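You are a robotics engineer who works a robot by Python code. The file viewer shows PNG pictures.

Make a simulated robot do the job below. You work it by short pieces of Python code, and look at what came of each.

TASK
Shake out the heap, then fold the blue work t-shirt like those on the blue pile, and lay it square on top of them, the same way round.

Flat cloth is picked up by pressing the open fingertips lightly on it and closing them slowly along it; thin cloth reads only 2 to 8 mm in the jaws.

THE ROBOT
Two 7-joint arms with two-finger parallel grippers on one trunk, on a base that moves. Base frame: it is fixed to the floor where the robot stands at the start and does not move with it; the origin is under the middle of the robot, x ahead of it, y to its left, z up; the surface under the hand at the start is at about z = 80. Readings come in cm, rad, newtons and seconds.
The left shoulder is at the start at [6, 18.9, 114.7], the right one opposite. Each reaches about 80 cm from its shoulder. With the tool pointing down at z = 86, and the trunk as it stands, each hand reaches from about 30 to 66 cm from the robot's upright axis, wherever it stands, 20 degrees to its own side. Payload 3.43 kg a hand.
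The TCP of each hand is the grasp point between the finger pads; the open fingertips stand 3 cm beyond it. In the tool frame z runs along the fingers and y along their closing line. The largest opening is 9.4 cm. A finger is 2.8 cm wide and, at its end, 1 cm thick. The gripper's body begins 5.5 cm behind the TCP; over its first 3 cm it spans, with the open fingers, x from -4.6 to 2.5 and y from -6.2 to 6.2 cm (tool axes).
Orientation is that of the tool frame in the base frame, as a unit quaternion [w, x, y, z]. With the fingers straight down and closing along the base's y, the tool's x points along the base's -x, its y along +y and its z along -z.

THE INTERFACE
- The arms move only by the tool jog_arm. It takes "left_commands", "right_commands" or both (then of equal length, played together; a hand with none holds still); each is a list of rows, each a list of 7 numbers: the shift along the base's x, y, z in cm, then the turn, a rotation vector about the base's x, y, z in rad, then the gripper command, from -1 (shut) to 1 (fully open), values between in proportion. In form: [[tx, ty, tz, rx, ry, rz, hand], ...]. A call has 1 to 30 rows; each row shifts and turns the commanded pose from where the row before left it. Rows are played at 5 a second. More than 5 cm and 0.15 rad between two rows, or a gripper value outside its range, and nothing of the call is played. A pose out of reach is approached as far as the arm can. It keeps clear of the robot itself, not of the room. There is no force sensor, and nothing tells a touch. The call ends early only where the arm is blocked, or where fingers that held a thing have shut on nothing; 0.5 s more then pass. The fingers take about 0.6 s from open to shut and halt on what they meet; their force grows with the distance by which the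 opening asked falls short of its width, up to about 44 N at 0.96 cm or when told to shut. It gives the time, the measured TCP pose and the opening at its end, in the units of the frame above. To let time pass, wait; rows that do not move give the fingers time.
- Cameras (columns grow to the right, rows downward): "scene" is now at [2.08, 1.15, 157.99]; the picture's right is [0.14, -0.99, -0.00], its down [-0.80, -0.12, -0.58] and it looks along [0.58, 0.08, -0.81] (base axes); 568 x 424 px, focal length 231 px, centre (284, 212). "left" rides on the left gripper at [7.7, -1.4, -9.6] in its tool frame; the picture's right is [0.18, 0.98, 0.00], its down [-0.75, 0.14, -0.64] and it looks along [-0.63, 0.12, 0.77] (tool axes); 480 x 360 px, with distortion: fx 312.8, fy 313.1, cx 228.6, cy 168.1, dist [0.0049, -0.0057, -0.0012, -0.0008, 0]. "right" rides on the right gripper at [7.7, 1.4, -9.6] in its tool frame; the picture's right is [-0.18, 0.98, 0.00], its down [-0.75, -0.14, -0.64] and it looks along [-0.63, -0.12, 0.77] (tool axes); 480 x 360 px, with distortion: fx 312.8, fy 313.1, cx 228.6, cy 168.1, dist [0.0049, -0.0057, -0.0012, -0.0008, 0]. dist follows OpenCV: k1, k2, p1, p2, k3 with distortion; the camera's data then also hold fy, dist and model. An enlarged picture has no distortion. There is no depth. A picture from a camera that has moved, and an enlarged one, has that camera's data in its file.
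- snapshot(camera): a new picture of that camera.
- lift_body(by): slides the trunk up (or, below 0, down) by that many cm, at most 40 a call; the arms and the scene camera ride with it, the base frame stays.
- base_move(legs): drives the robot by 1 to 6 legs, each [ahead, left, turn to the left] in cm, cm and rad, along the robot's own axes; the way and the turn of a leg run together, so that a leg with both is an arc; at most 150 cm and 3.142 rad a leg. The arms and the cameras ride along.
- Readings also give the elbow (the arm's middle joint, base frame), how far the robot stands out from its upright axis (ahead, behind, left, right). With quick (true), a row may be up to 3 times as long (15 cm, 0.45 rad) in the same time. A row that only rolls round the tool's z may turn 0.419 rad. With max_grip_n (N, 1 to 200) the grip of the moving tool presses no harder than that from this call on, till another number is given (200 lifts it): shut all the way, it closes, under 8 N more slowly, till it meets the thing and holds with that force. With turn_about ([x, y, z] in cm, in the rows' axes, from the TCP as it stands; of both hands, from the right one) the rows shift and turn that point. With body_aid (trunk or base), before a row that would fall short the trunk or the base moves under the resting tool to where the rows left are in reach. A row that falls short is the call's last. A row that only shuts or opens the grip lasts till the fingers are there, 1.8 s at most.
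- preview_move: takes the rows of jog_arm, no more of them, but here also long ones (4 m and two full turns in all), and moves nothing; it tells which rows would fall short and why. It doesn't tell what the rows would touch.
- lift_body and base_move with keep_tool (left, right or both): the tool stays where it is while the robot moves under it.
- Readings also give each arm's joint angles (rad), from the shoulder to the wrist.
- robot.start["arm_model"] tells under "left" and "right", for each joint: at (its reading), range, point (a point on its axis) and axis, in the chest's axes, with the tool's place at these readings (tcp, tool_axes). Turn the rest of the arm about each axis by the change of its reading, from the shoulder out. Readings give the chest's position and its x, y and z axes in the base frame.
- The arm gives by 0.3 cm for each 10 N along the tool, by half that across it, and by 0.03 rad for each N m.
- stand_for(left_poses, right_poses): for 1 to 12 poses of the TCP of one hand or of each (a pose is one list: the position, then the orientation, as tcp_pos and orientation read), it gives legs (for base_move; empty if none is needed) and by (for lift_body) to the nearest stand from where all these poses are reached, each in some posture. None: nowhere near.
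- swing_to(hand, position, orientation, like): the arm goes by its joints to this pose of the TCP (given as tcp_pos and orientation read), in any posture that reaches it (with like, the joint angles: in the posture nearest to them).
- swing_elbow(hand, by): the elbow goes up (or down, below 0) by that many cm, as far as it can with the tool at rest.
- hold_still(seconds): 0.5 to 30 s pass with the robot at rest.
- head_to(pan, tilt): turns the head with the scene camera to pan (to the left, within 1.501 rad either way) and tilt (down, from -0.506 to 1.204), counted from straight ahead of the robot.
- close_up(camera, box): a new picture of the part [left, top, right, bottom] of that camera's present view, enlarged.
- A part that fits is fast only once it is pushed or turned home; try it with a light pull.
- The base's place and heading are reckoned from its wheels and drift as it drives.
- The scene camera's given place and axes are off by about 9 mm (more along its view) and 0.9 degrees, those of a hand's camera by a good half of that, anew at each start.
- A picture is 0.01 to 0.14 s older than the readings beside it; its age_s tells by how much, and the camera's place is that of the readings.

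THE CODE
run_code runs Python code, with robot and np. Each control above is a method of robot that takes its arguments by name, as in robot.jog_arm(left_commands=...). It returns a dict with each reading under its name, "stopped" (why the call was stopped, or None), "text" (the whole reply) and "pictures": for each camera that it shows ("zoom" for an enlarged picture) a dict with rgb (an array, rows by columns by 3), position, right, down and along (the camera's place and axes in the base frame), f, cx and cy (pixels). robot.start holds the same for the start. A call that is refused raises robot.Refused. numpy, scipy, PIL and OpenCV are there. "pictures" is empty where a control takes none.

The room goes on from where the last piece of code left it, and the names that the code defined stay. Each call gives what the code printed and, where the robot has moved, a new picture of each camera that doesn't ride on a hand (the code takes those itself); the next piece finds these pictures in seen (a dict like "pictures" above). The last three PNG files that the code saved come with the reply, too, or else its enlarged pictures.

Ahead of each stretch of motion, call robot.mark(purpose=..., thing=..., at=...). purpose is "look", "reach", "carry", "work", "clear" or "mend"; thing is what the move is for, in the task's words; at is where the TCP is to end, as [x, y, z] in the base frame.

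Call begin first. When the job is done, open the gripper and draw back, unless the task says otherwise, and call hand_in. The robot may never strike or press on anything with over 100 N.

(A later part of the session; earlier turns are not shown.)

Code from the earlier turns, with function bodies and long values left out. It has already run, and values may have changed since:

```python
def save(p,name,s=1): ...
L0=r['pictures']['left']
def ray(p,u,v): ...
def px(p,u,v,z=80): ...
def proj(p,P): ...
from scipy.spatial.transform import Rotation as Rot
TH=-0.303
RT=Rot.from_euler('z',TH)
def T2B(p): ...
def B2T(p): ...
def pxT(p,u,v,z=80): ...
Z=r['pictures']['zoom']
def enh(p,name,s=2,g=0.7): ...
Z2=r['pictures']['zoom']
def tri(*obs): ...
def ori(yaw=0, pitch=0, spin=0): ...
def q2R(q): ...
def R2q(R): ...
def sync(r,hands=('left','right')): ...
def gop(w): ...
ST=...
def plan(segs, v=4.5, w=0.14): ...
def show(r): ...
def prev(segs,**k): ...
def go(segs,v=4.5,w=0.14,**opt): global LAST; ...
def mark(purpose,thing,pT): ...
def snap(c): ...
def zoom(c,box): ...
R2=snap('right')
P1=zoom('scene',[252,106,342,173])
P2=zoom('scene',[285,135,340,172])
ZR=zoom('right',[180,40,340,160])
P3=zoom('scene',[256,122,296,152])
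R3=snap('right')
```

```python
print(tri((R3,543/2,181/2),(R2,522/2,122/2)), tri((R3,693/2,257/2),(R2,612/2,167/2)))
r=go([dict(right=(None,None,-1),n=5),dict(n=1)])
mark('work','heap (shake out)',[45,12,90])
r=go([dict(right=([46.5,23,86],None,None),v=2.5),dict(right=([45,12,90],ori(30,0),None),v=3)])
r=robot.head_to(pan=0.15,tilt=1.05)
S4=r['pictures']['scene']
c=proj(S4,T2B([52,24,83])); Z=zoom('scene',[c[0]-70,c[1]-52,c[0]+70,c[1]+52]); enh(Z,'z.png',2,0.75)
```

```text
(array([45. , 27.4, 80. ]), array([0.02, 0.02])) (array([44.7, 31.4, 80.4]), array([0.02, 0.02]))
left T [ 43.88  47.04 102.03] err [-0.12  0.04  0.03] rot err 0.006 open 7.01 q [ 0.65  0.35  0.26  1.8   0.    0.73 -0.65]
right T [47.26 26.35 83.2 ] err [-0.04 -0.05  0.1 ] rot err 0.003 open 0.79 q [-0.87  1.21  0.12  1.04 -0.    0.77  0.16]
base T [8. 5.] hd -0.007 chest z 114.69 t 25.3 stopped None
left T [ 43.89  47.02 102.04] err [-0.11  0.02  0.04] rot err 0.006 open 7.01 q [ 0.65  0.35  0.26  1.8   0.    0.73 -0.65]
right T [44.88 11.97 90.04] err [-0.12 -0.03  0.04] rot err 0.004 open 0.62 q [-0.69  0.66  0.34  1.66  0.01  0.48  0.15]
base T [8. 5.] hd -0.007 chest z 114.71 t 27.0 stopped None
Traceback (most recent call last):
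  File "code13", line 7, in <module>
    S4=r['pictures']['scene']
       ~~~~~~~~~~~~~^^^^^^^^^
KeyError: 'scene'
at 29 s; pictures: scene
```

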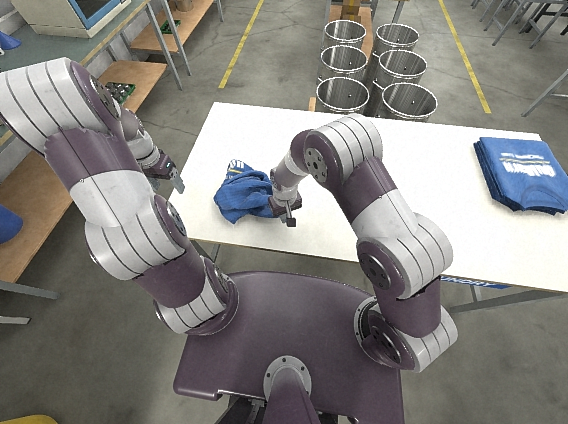

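```python
S4=seen['scene']
Z=zoom('scene',[200,150,310,232]); enh(Z,'z.png',2,0.7)
R4=snap('right'); enh(R4,'r.png',2,0.8)
L4=snap('left'); enh(L4,'l.png',2,0.8)
```

```text
at 29 s; pictures: z.png, r.png, l.png
```

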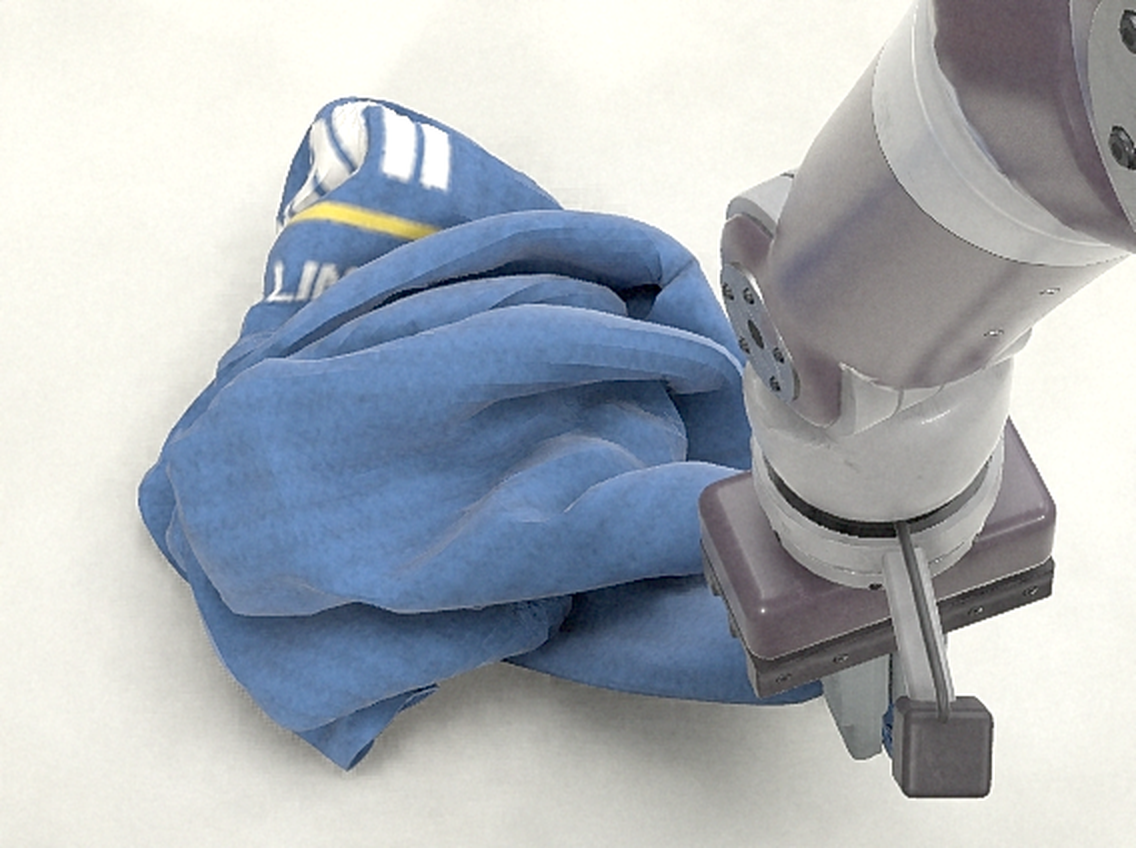

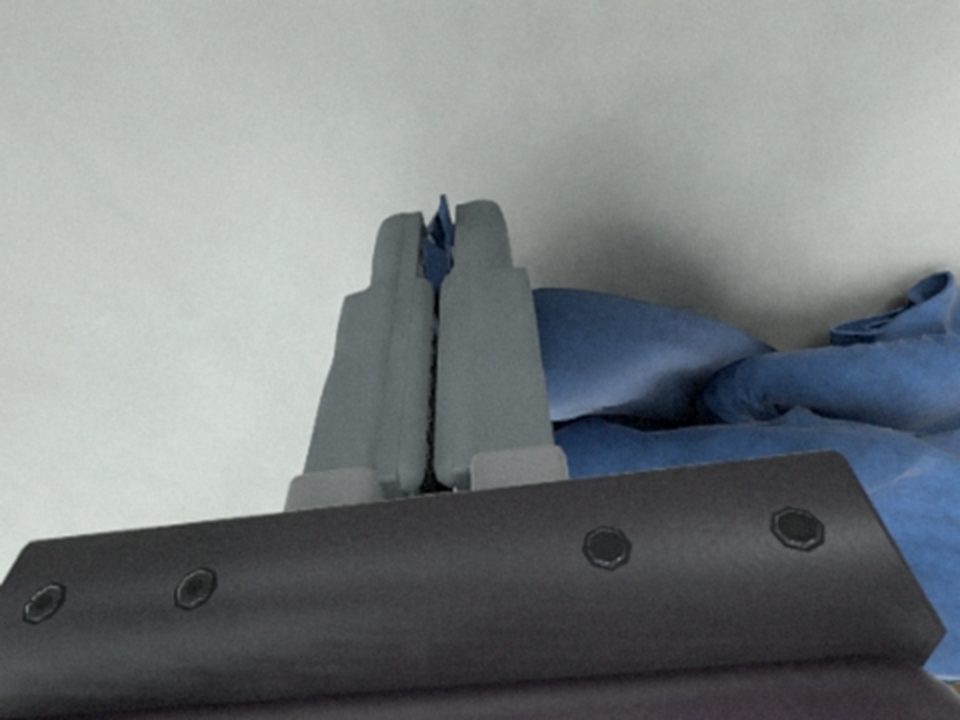

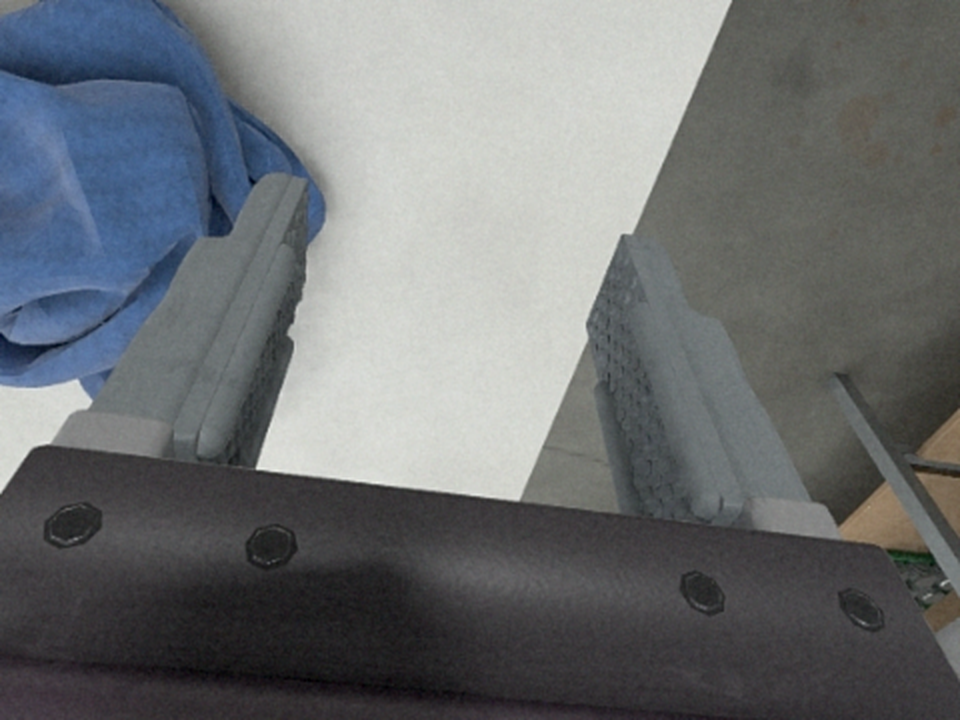

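```python
print(pxT(R4,948/2,272/2,80.4),pxT(R4,832/2,335/2,81.5))
segs=[dict(left=([45,33,95],ori(45,0),gop(6.5)),right=([45,10,90],None,None)),dict(left=([46,30,89],ori(48,0),gop(6.2)),v=3)]
prev(segs)
mark('reach','other sleeve of the blue work t-shirt',[46,30,89])
r=go(segs)
L5=snap('left'); enh(L5,'l.png',2,0.7)
```

```text
[43.94310031 31.11608383 80.4       ] [47.28316996 28.03467432 81.5       ]
9 rows: every row is in reach
left T [45.78 29.98 89.05] err [-0.22 -0.02  0.05] rot err 0.005 open 6.1 q [ 0.18  0.48  0.5   1.9  -0.02  0.26  0.68]
right T [44.84  9.99 90.16] err [-0.16 -0.01  0.16] rot err 0.003 open 0.62 q [-0.65  0.62  0.36  1.71  0.    0.45  0.12]
base T [8. 5.] hd -0.007 chest z 114.71 t 31.7 stopped None
at 32 s; pictures: scene, l.png
```

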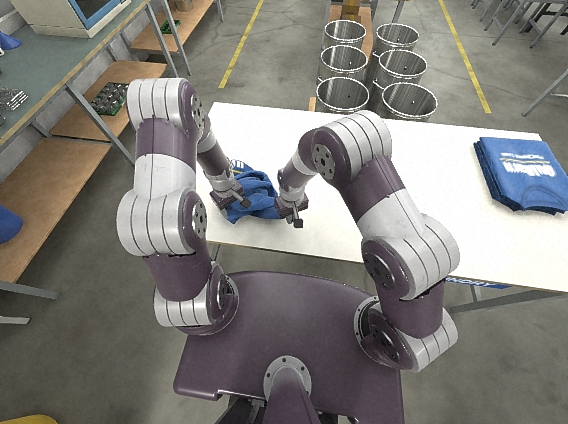

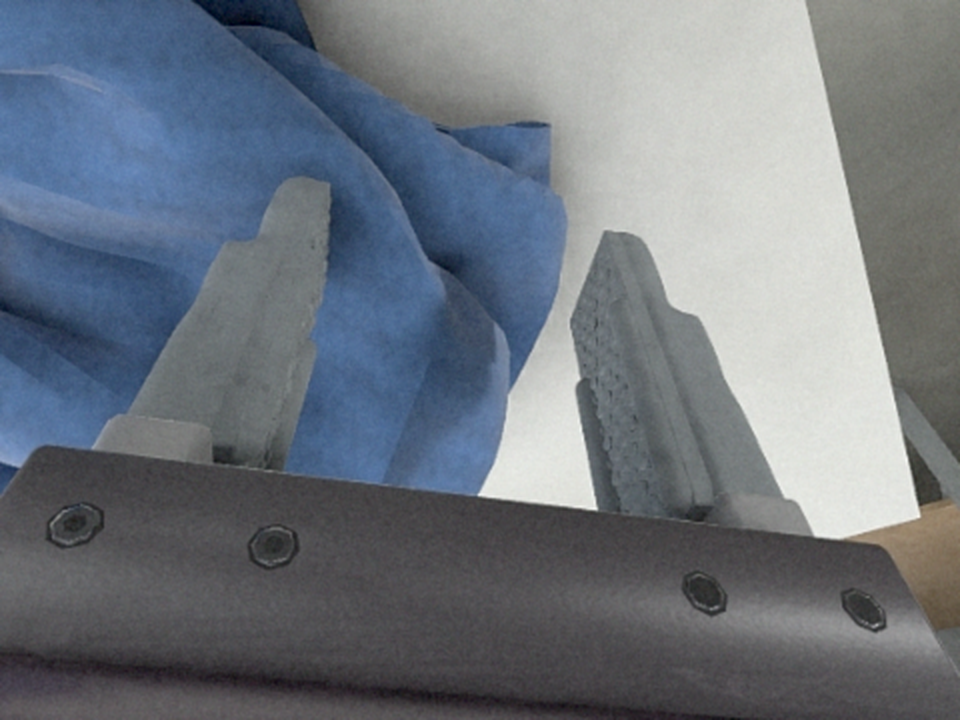

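```python
for uv,z in [((550,124),80.6),((440,128),81.3),((550,187),80.8),((565,205),82),((440,130),83),((320,55),83.5)]:
    print(uv,pxT(L5,uv[0]/2,uv[1]/2,z).round(1))
ZL=zoom('left',[150,10,310,130]); enh(ZL,'l.png',2,0.6)
R5=snap('right'); enh(R5,'r.png',2,0.7)
ZR=zoom('right',[360,100,480,190]); enh(ZR,'r2.png',2,0.6)
```

```text
(550, 124) [43.2 30.7 80.6]
(440, 128) [45.9 28.9 81.3]
(550, 187) [44.1 32.5 80.8]
(565, 205) [43.8 32.6 82. ]
(440, 130) [45.5 28.4 83. ]
(320, 55) [46.8 25.3 83.5]
at 32 s; pictures: l.png, r.png, r2.png
```

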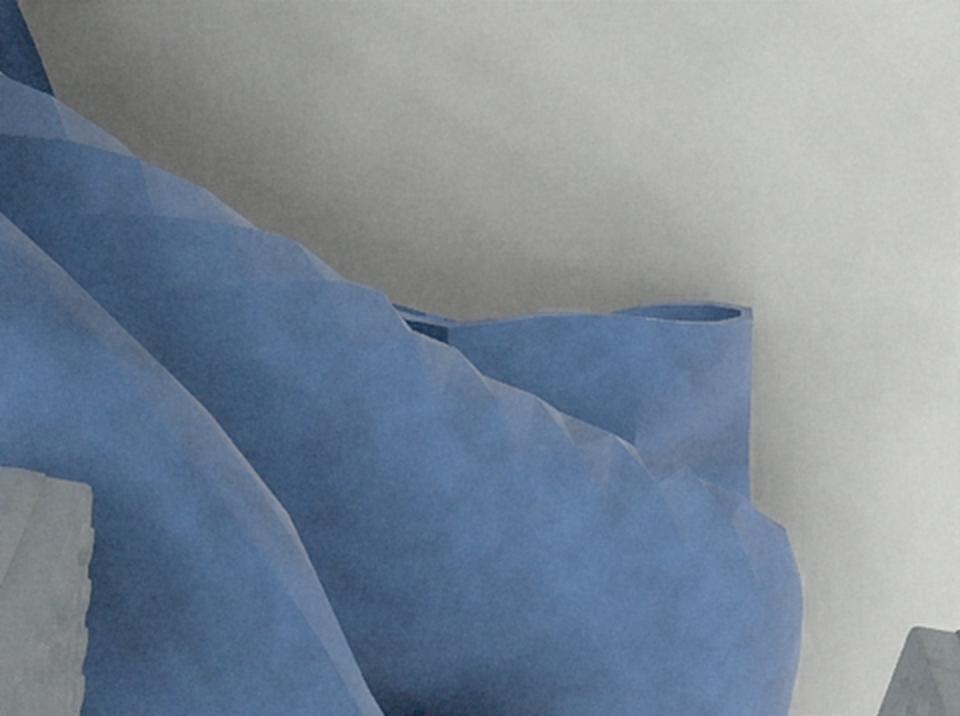

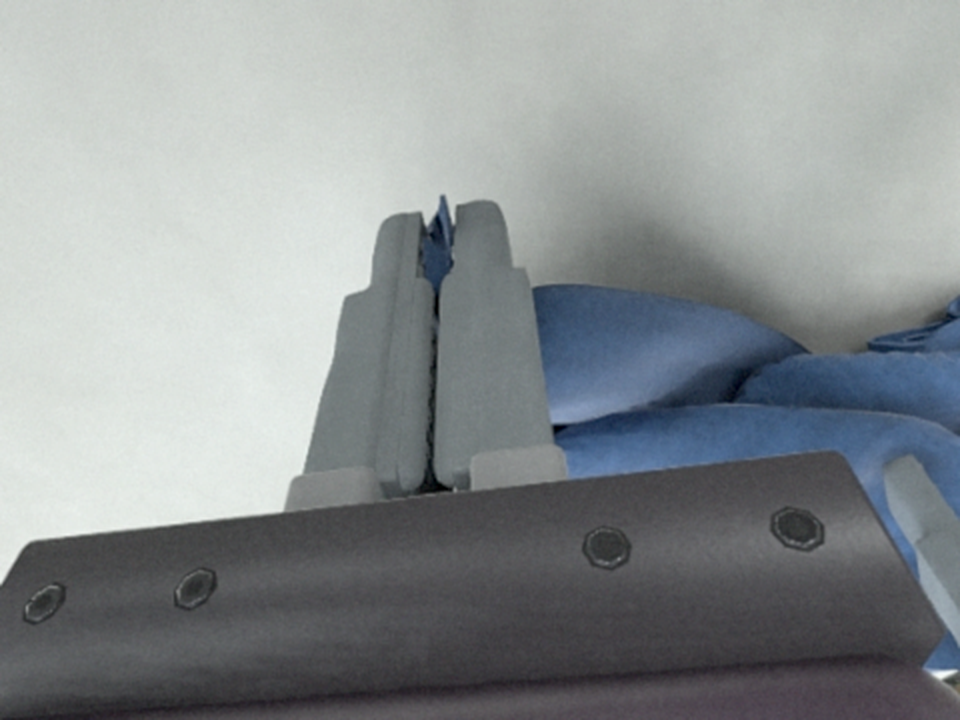

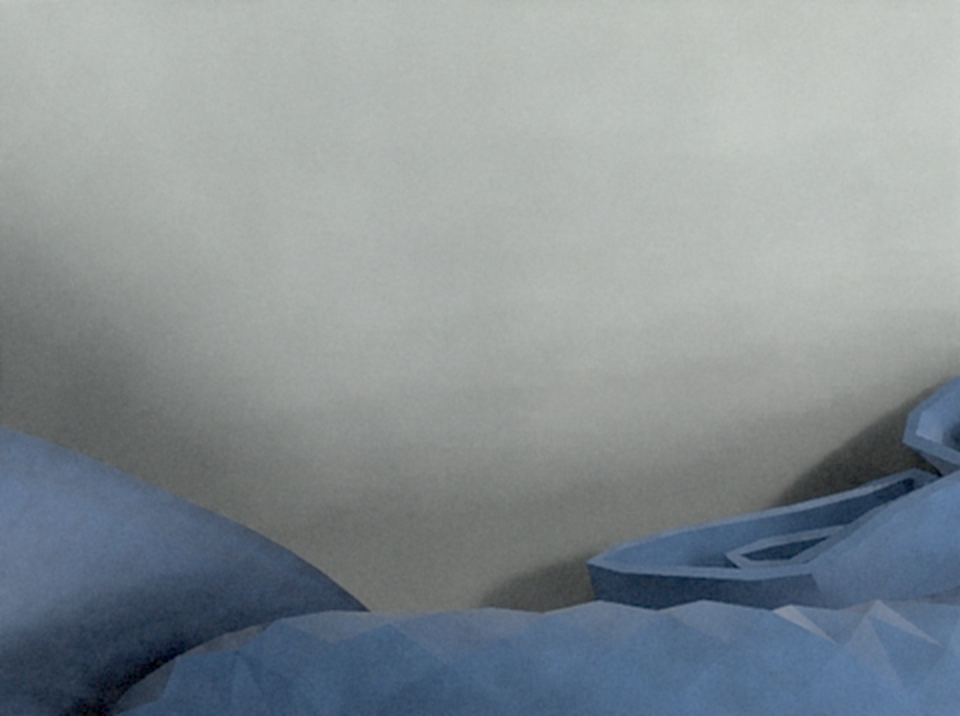

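```python
mark('reach','other sleeve of the blue work t-shirt',[44.9,29.1,83.3])
d=np.array([0.57,0.82,0]); g=np.array([44.9,29.1,83.3])
segs=[dict(left=(g-2.2*d+[0,0,2.5],ori(55,15),gop(6.2)),v=2.5),dict(left=(g-2.0*d+[0,0,0.2],None,None),v=1.5),dict(left=(g,None,None),v=1.2)]
r=go(segs)
L6=snap('left'); enh(L6,'l.png',2,0.7)
```

```text
left T [44.82 28.93 83.55] err [-0.08 -0.17  0.25] rot err 0.009 open 6.1 q [ 0.03  0.05  1.45  1.35 -1.01  0.24  1.92]
right T [44.94  9.95 90.09] err [-0.06 -0.05  0.09] rot err 0.003 open 0.62 q [-0.65  0.63  0.36  1.7   0.    0.45  0.11]
base T [7.9 5. ] hd -0.007 chest z 114.71 t 33.9 stopped None
at 35 s; pictures: scene, l.png
```

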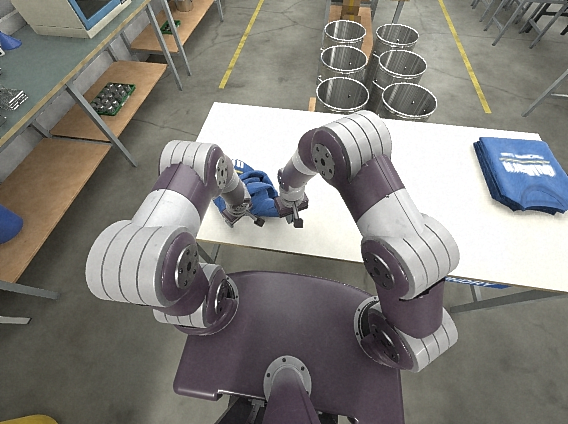

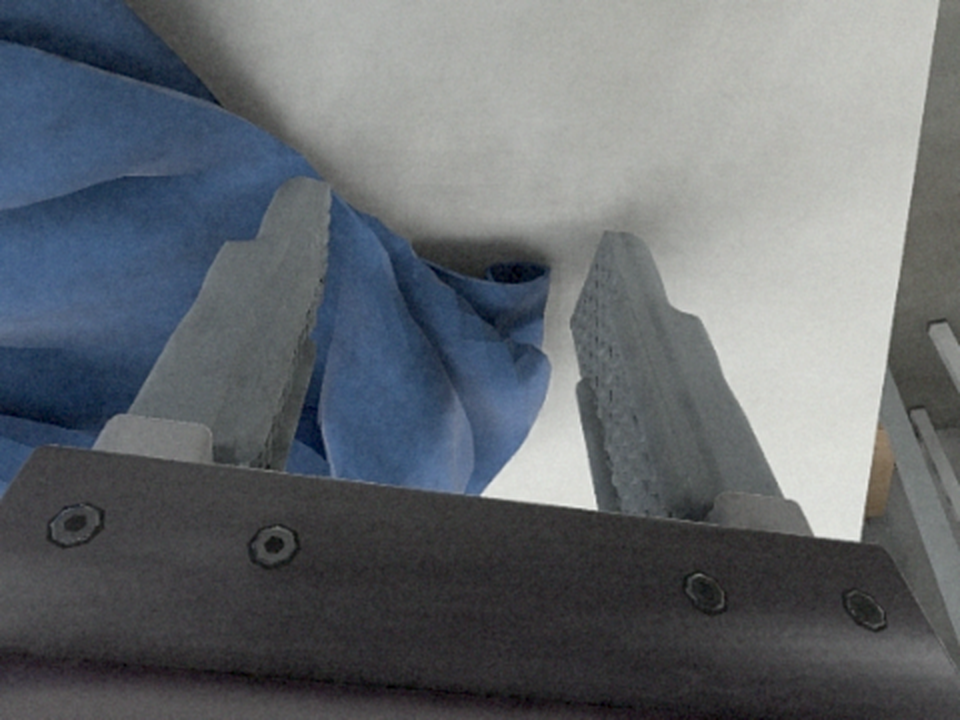

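```python
cB=pxT(L6,549/2,269/2,80.7); print(cB, pxT(L6,450/2,272/2,81), pxT(L6,545/2,350/2,82), tri((L6,549/2,269/2),(L5,550/2,124/2)))
mark('mend','other sleeve of the blue work t-shirt',[42.3,27.7,83.4])
e=np.array([0.82,-0.57,0])
tip=cB+1.0*e; tip[2]=83.35
g=tip-0.78*d+0.2*d
r=go([dict(left=(ST['left']['p']-1.5*d-1.0*e+[0,0,2.5],None,gop(5)),v=2),dict(left=(g-3.0*d+[0,0,1],None,gop(3.6)),v=2),dict(left=(g-2.5*d,None,None),v=2)])
L7=snap('left'); enh(L7,'l.png',2,0.7)
```

```text
[43.65633076 31.05614733 80.7       ] [45.79392507 29.9772558  81.        ] [44.27852701 32.51954842 82.        ] (array([43.3, 30.3, 81.4]), array([0.14, 0.14]))
left T [42.56 27.91 83.4 ] err [-0.16 -0.05  0.05] rot err 0.004 open 3.6 q [-0.01 -0.03  1.52  1.4  -1.1   0.24  2.05]
right T [44.93  9.96 90.13] err [-0.07 -0.04  0.13] rot err 0.003 open 0.62 q [-0.65  0.62  0.36  1.7   0.    0.45  0.12]
base T [8. 5.] hd -0.007 chest z 114.7 t 36.5 stopped None
at 37 s; pictures: scene, l.png
```

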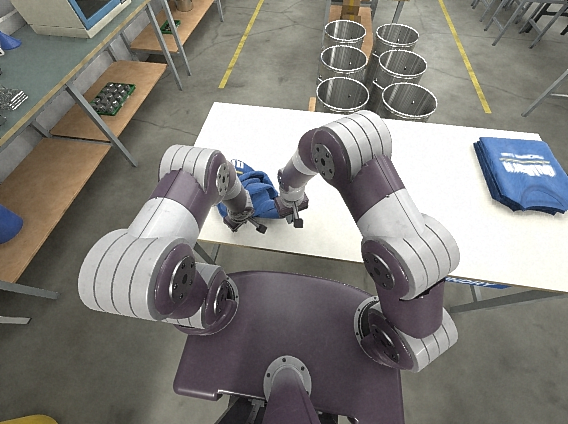

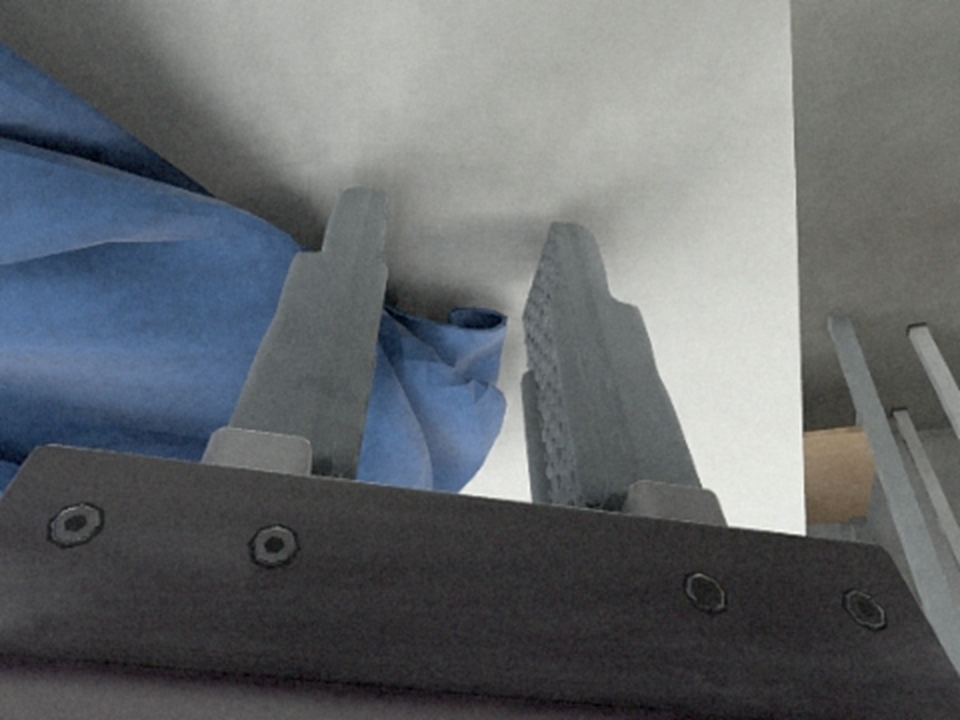

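```python
print(tri((L7,507/2,318/2),(L6,549/2,269/2)),pxT(L7,507/2,318/2,81))
p0=ST['left']['p'].copy()
mark('reach','other sleeve of the blue work t-shirt',p0+2.0*d)
r=go([dict(left=(p0+0.5*d+[0,0,1.0],None,None)),dict(left=(p0+2.0*d+[0,0,0.9],None,None)),dict(left=(p0+2.0*d+[0,0,0.0],None,None))])
L8=snap('left'); enh(L8,'l.png',2,0.7)
```

```text
(array([44.4, 34.4, 78. ]), array([0.33, 0.33])) [42.80754345 31.04473843 81.        ]
left T [43.69 29.57 83.43] err [-0.17 -0.03  0.08] rot err 0.003 open 3.6 q [ 0.05  0.03  1.46  1.38 -1.1   0.23  1.99]
right T [44.91  9.94 90.13] err [-0.09 -0.06  0.13] rot err 0.003 open 0.62 q [-0.65  0.62  0.36  1.7   0.    0.45  0.12]
base T [8. 5.] hd -0.007 chest z 114.7 t 37.6 stopped None
at 38 s; pictures: scene, l.png
```

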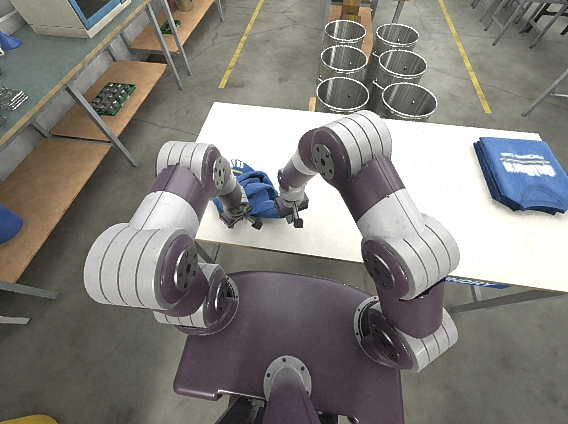

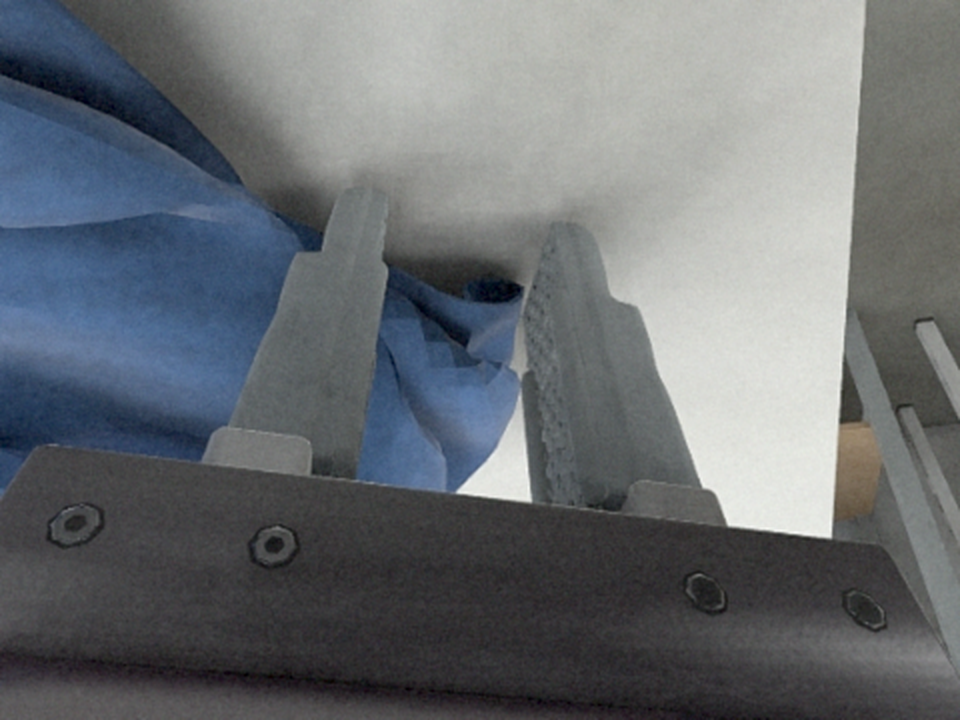

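```python
p0=ST['left']['p'].copy()
segs=[dict(left=(p0-2*d+[0,0,3],None,gop(5))),
      dict(left=([41,36,98],ori(20,10),gop(7)),right=([50,5,108],ori(25,25),None)),
      dict(left=([42,42,100],ori(0,0),gop(7)),right=([55,-8,135],ori(15,65),None))]
prev(segs)
mark('work','heap (shake out)',[55,-8,135])
r=go(segs)
```

```text
13 rows: every row is in reach
left T [ 41.81  41.98 100.1 ] err [-0.19 -0.02  0.1 ] rot err 0.008 open 7.01 q [ 0.57  0.33  0.19  2.05  0.01  0.56 -0.58]
right T [ 54.93  -8.06 135.16] err [-0.07 -0.06  0.16] rot err 0.005 open 0.6 q [-0.04 -0.24  0.03  1.99  0.73  0.3  -0.8 ]
base T [8. 5.] hd -0.007 chest z 114.57 t 41.8 stopped None
at 42 s; pictures: scene
```

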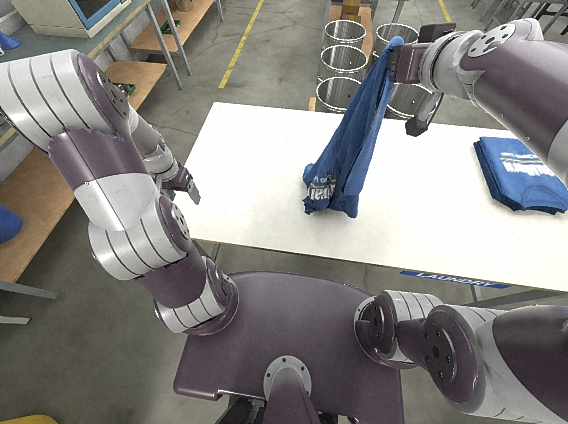

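```python
S5=seen['scene']
Z=zoom('scene',[280,145,390,227]); enh(Z,'z.png',2,0.65)
Zb=zoom('scene',[250,30,470,230]); enh(Zb,'z2.png',2,0.65)
R6=snap('right'); enh(R6,'r.png',2,0.7)
```

```text
at 44 s; pictures: z.png, z2.png, r.png
```

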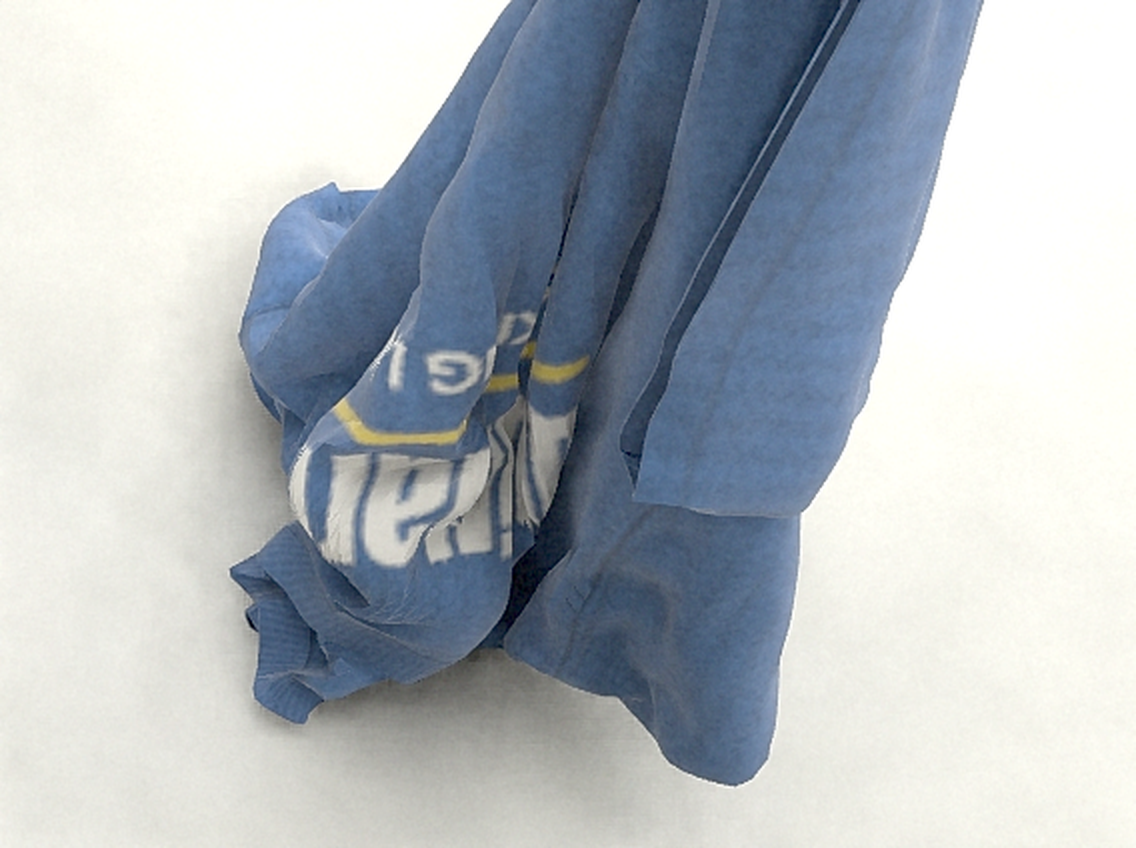

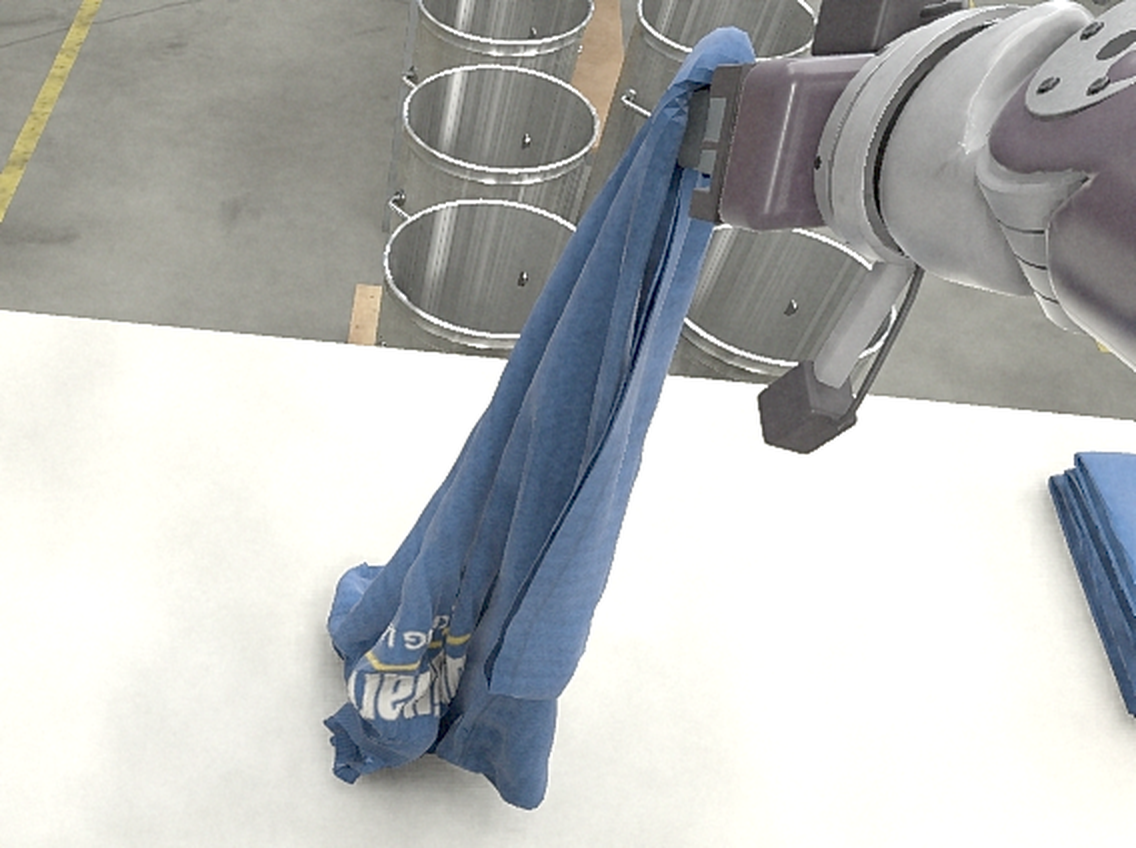

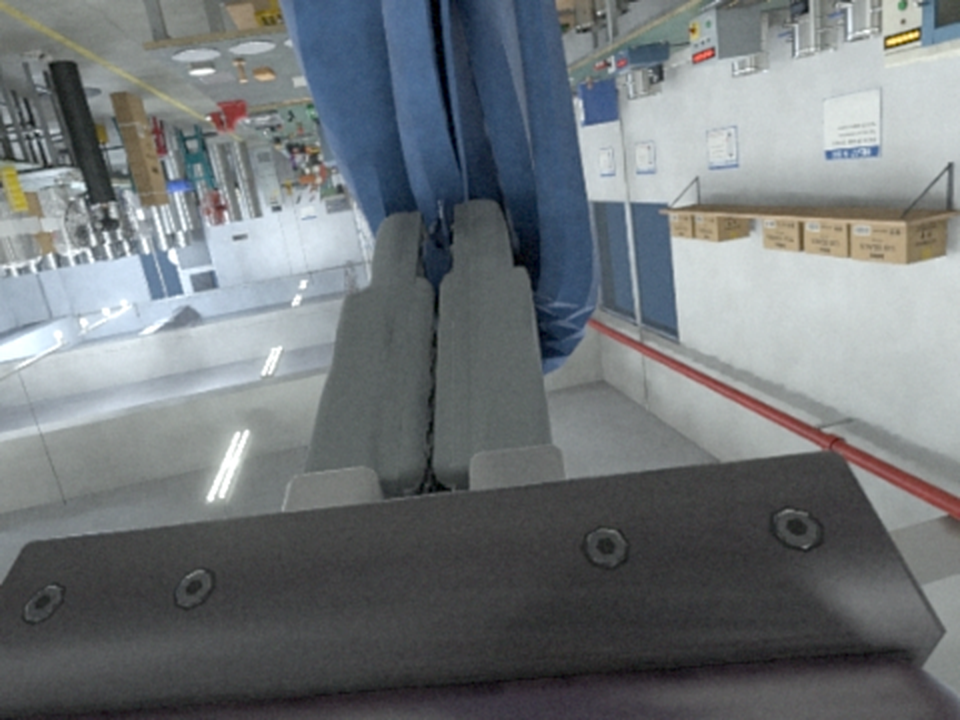

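```python
for z in (86,90,94,98): print(z,pxT(Z,637/2,500/2,z).round(1))
segs=[dict(left=([48,28,102],ori(-40,35),gop(6)),right=([55,-8,141],ori(15,70),None)),
      dict(left=([50,12,102],ori(-75,70),gop(5)),right=([55,-8,146],ori(15,75),None))]
prev(segs)
```

```text
86 [60.1 -7.8 86. ]
90 [57.2 -7.  90. ]
94 [54.3 -6.2 94. ]
98 [51.4 -5.4 98. ]
14 rows: left hand would fall short: row 12, 13, 14 (row 12: joint 6 at its end (1 is at the shoulder); short by 2.2 cm and 0.122 rad; another posture of the arm reaches the last pose; with body_aid the robot looks for a place from which the rows are in reach)
at 44 s; pictures: scene
```

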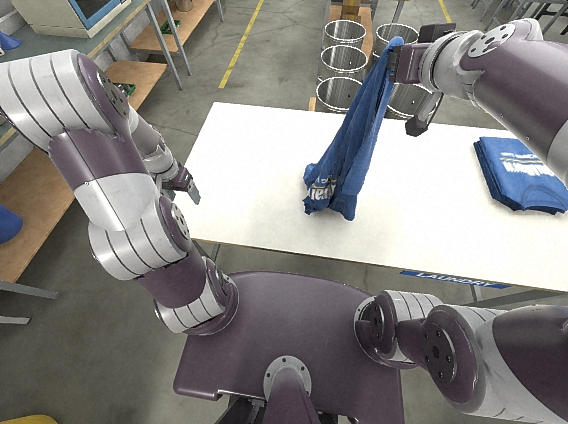

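```python
AM=robot.start['arm_model']
def fk(h,q):
    m=AM[h]; R=Rot.identity(); t=np.zeros(3); pts=[]
    for i in range(7):
        ax=np.array(m['axis'][i]); p=np.array(m['point'][i])
        pts.append(R.apply(p)+t)
        Ri=Rot.from_rotvec(ax/np.linalg.norm(ax)*(q[i]-m['at'][i]))
        t=t+R.apply(p-Ri.apply(p)); R=R*Ri
    return R.apply(m['tcp'])+t, R*Rot.from_matrix(np.array(m['tool_axes']).T), np.array(pts)
from scipy.optimize import least_squares
def ik(h,pT,R,base,q0,reg=0.02):
    # base=(a,l,heading rel. table,chest z)
    Rb=Rot.from_euler('z',base[2]); pc=Rb.inv().apply(np.array(pT,float)-[base[0],base[1],base[3]]); Rc=(RT*Rb).inv()*R
    lo,hi=np.array(AM[h]['range']).T
    def f(q):
        p,Rr,_=fk(h,q); return np.r_[p-pc,20*(Rr*Rc.inv()).as_rotvec(),reg*(q-q0)]
    s=least_squares(f,np.clip(q0,lo+.03,hi-.03),bounds=(lo+.02,hi-.02),max_nfev=60)
    return s.x,np.linalg.norm(s.fun[:6])
def basenow(r=None):
    r=r or LAST; x,y,hd=r['robot x, y, heading']; c=B2T(r['chest position']); return (c[0],c[1],hd-TH,c[2])
print(basenow(), fk('left',LAST['left_joint angles'])[0])
for yaw0 in (20,10,0):
    segs=[dict(left=([52,36,102],ori(yaw0,65),gop(6)),right=([55,-8,141],ori(15,70),None)),
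      dict(left=([50,12,102],ori(-70,72),gop(5)),right=([55,-8,146],ori(15,75),None))]
    prev(segs)
```

```text
(np.float64(7.456876132747765), np.float64(5.170560737565777), -0.007000000000000006, np.float64(114.57)) [ 34.10408385  36.94792217 -14.4006242 ]
21 rows: left hand would fall short: row 7, 8, 9 (row 7: joint 2, 5, 7 at its end (1 is at the shoulder); short by 0.6 cm and 0.07 rad; another posture of the arm reaches the last pose; with body_aid the robot looks for a place from which the rows are in reach)
20 rows: left hand would fall short: row 14, 16, 17, 18, 19, 20 (row 14: joint 2, 6 at its end (1 is at the shoulder); short by 2.2 cm and 0.122 rad; another posture of the arm reaches the last pose; with body_aid the robot looks for a place from which the rows are in reach)
18 rows: left hand would fall short: row 13, 14, 15, 16, 17, 18 (row 13: joint 2, 6 at its end (1 is at the shoulder); short by 2.5 cm and 0.14 rad; another posture of the arm reaches the last pose; with body_aid the robot looks for a place from which the rows are in reach)
at 44 s; pictures: scene
```

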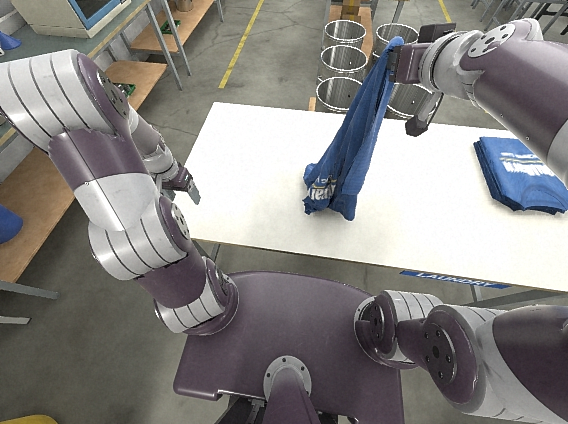

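```python
segs=[dict(left=([46,24,104],ori(-25,30),gop(6)),right=([55,-8,141],ori(15,70),None)),
      dict(left=([49,6,103],ori(-55,65),gop(5)),right=([55,-8,146],ori(15,75),None))]
r=prev(segs)
if 'every row' in r['text']:
    mark('reach','other hem corner of the blue work t-shirt',[49,6,103])
    r=go(segs)
    robot.hold_still(seconds=1.0)
    L9=snap('left'); enh(L9,'l.png',2,0.7)
    Z=zoom('scene',[270,120,410,225]); enh(Z,'z.png',2,0.65)
```

```text
11 rows: every row is in reach
left T [ 48.77   5.91 103.04] err [-0.23 -0.09  0.04] rot err 0.001 open 4.99 q [-0.11 -0.08  1.04  1.89  2.17  0.96 -2.88]
right T [ 54.94  -8.08 146.09] err [-0.06 -0.08  0.09] rot err 0.004 open 0.6 q [-0.03 -0.18 -0.12  1.82  0.63  0.4  -0.65]
base T [8. 5.] hd -0.007 chest z 114.59 t 47.6 stopped None
at 50 s; pictures: scene, l.png, z.png
```

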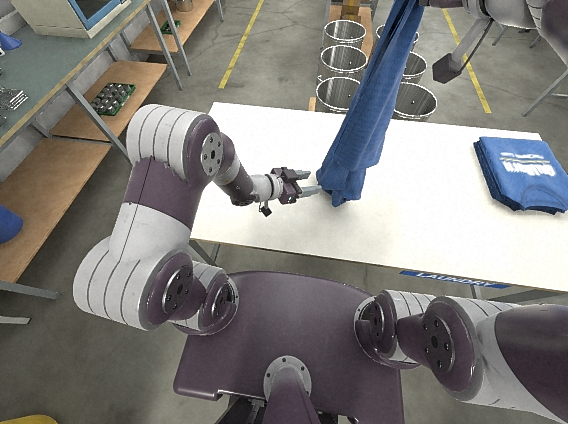

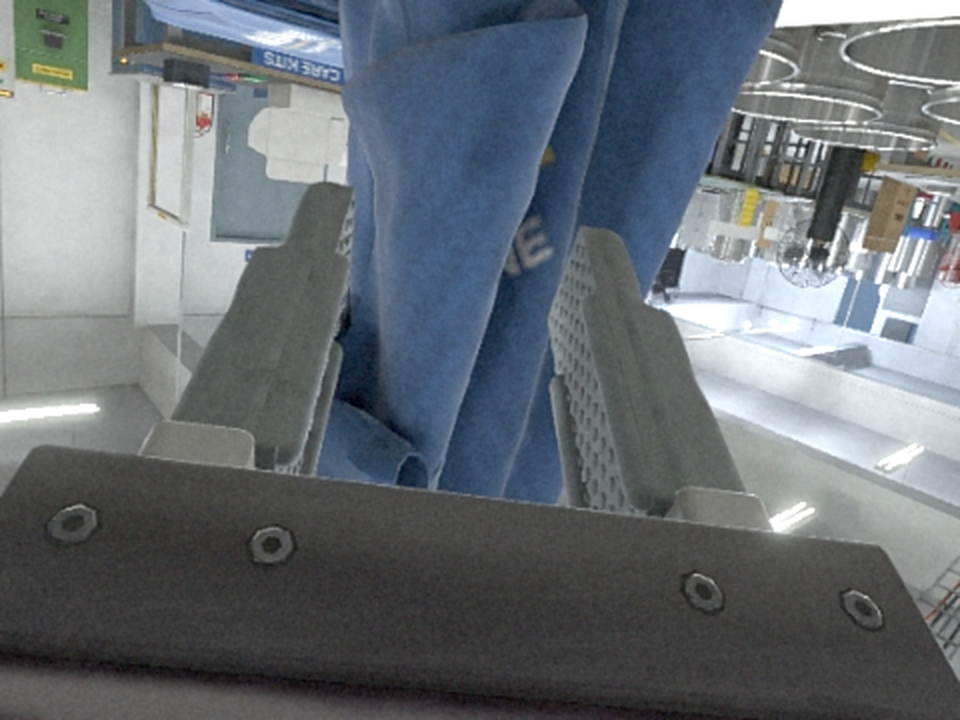

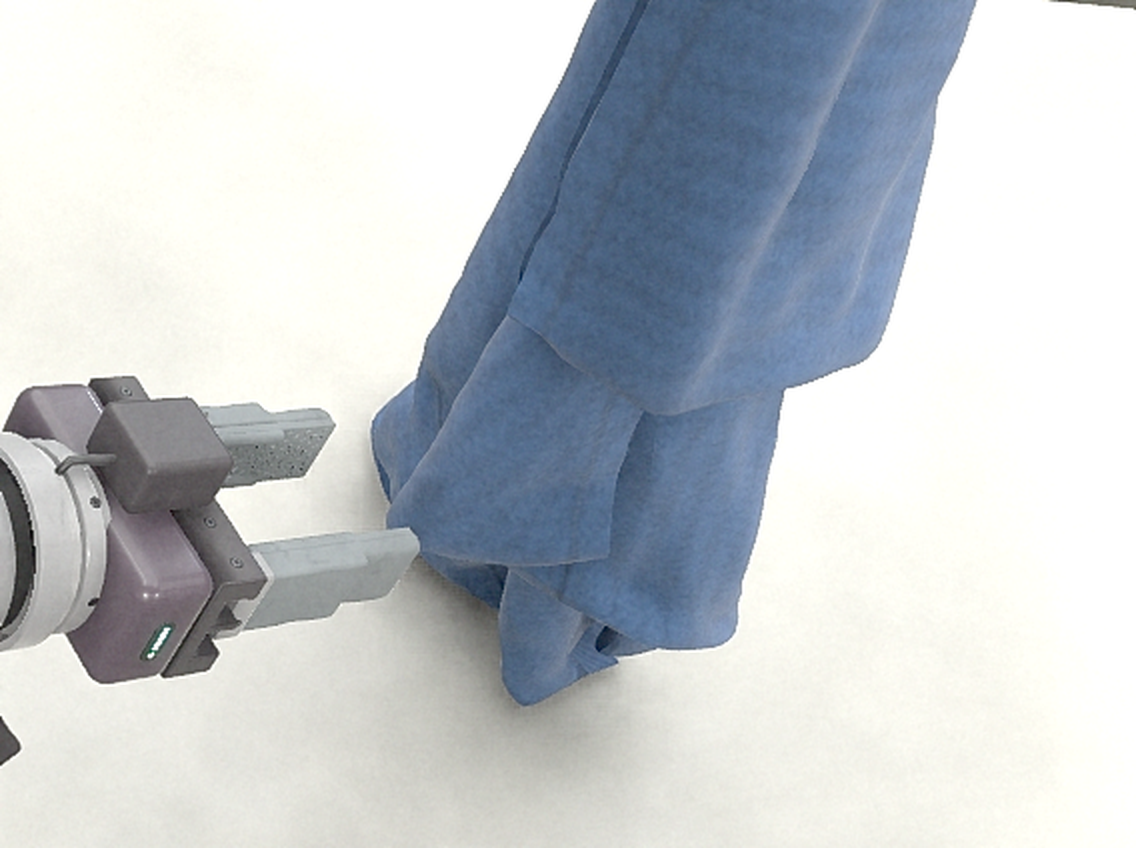

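```python
L10=snap('left'); ZL=zoom('left',[130,160,270,265]); enh(ZL,'l.png',2,0.6)
Z6=zoom('scene',[300,120,400,195]); enh(Z6,'z.png',2,0.6)
print(tri((Z,508/2,315/2),(L9,410/2,458/2)))
print(tri((Z,655/2,413/2),(L9,335/2,400/2)))
print(tri((Z,608/2,557/2),(L9,390/2,52/2)),tri((Z,390/2,515/2),(L9,585/2,15/2)))
```

```text
(array([ 53.5,  -0.5, 110. ]), array([0.16, 0.16]))
(array([ 52. ,  -5.2, 108.9]), array([0.86, 0.86]))
(array([54.5, -6.8, 96.3]), array([0.02, 0.02])) (array([55.7,  1.7, 95.5]), array([0.3, 0.3]))
at 50 s; pictures: l.png, z.png
```

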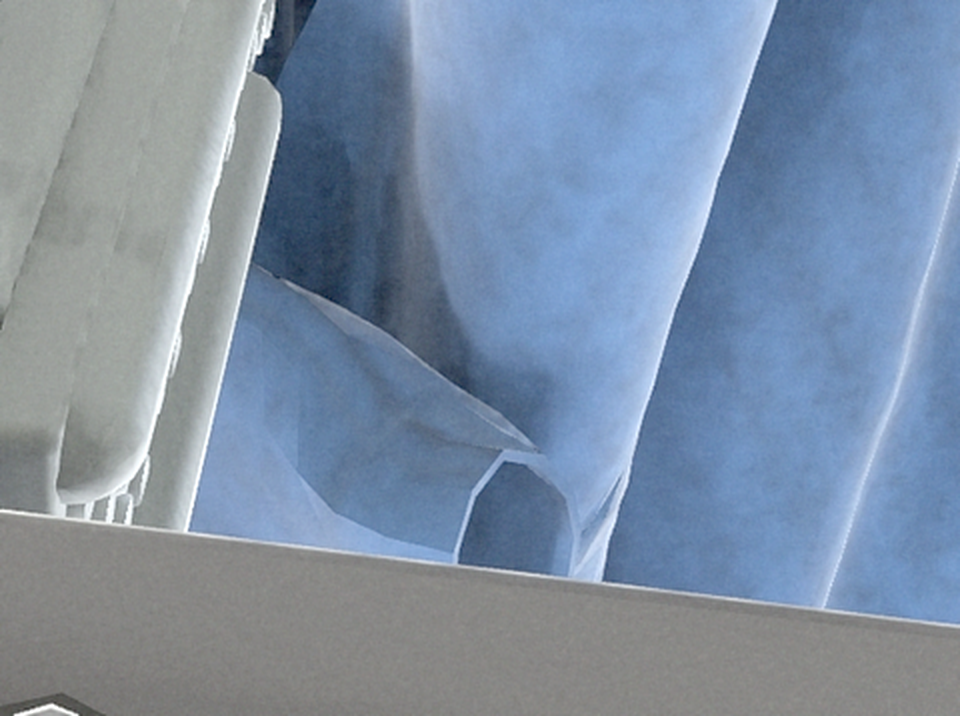

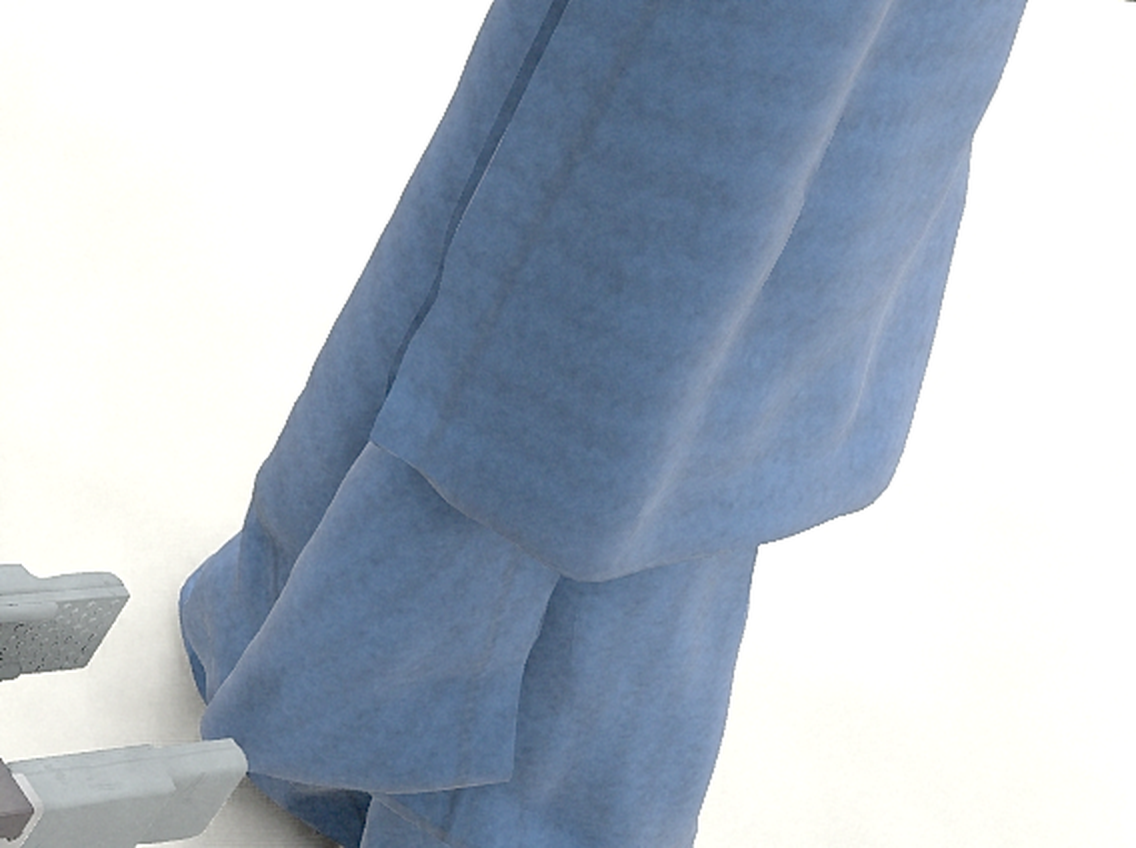

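```python
C=np.array([53.5,-0.5,110.])
def axes(R):
    M=(RT.inv()*R).as_matrix(); return M[:,0],M[:,1],M[:,2]
for yaw,pit in [(-60,65),(-66,65),(-72,65),(-66,55),(-72,55),(-78,50)]:
    Rg=ori(yaw,pit); x,y,z=axes(Rg)
    g=C-0.9*y+[0,0,2.2]; hz=np.array([z[0],z[1],0]);hz/=np.linalg.norm(hz)
    print(yaw,pit,end=' ');prev([dict(left=(g-5.5*hz+[0,0,-2.5],Rg,gop(4.2))),dict(left=(g+[0,0,-4],None,None)),dict(left=(g,None,None))])
```

```text
-60 65 5 rows: every row is in reach
-66 65 5 rows: every row is in reach
-72 65 6 rows: left hand would fall short: row 3 (row 3: joint 6 at its end (1 is at the shoulder); short by 1.7 cm and 0.07 rad; another posture of the arm reaches the last pose; with body_aid the robot looks for a place from which the rows are in reach)
-66 55 5 rows: every row is in reach
-72 55 6 rows: every row is in reach
-78 50 7 rows: every row is in reach
at 50 s; pictures: scene
```

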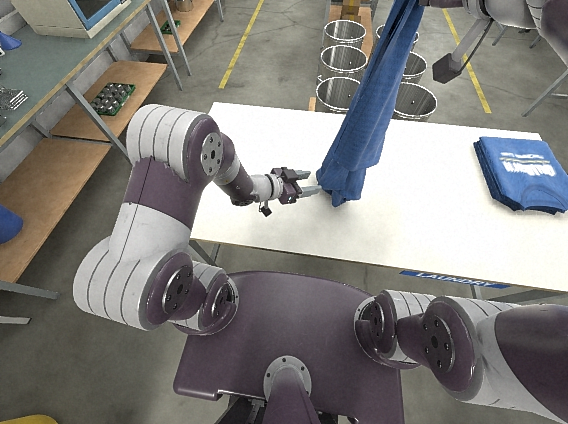

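```python
Rg=ori(-72,56); x,y,z=axes(Rg); hz=np.array([z[0],z[1],0]);hz/=np.linalg.norm(hz)
g=C-0.9*y+[0,0,2.5]
mark('reach','other hem corner of the blue work t-shirt',g-5.5*hz)
r=go([dict(left=(g-5.5*hz,Rg,gop(4.2)),v=3)])
L11=snap('left'); enh(L11,'l.png',2,0.7)
ZL2=zoom('left',[160,70,320,190]); enh(ZL2,'l2.png',2,0.6)
Z7=zoom('scene',[300,120,400,195]); enh(Z7,'z.png',2,0.6)
print(proj(L11,T2B(C))*2)
```

```text
left T [ 50.75   4.37 112.64] err [-0.2  -0.08  0.14] rot err 0.003 open 4.1 q [-0.1  -0.01  0.59  1.83  1.41  0.87 -2.22]
right T [ 54.95  -8.07 146.09] err [-0.05 -0.07  0.09] rot err 0.004 open 0.6 q [-0.03 -0.18 -0.12  1.82  0.63  0.4  -0.65]
base T [8. 5.] hd -0.007 chest z 114.59 t 51.1 stopped None
[489.58968253 217.60624358]
at 51 s; pictures: scene, l.png, l2.png, z.png
```

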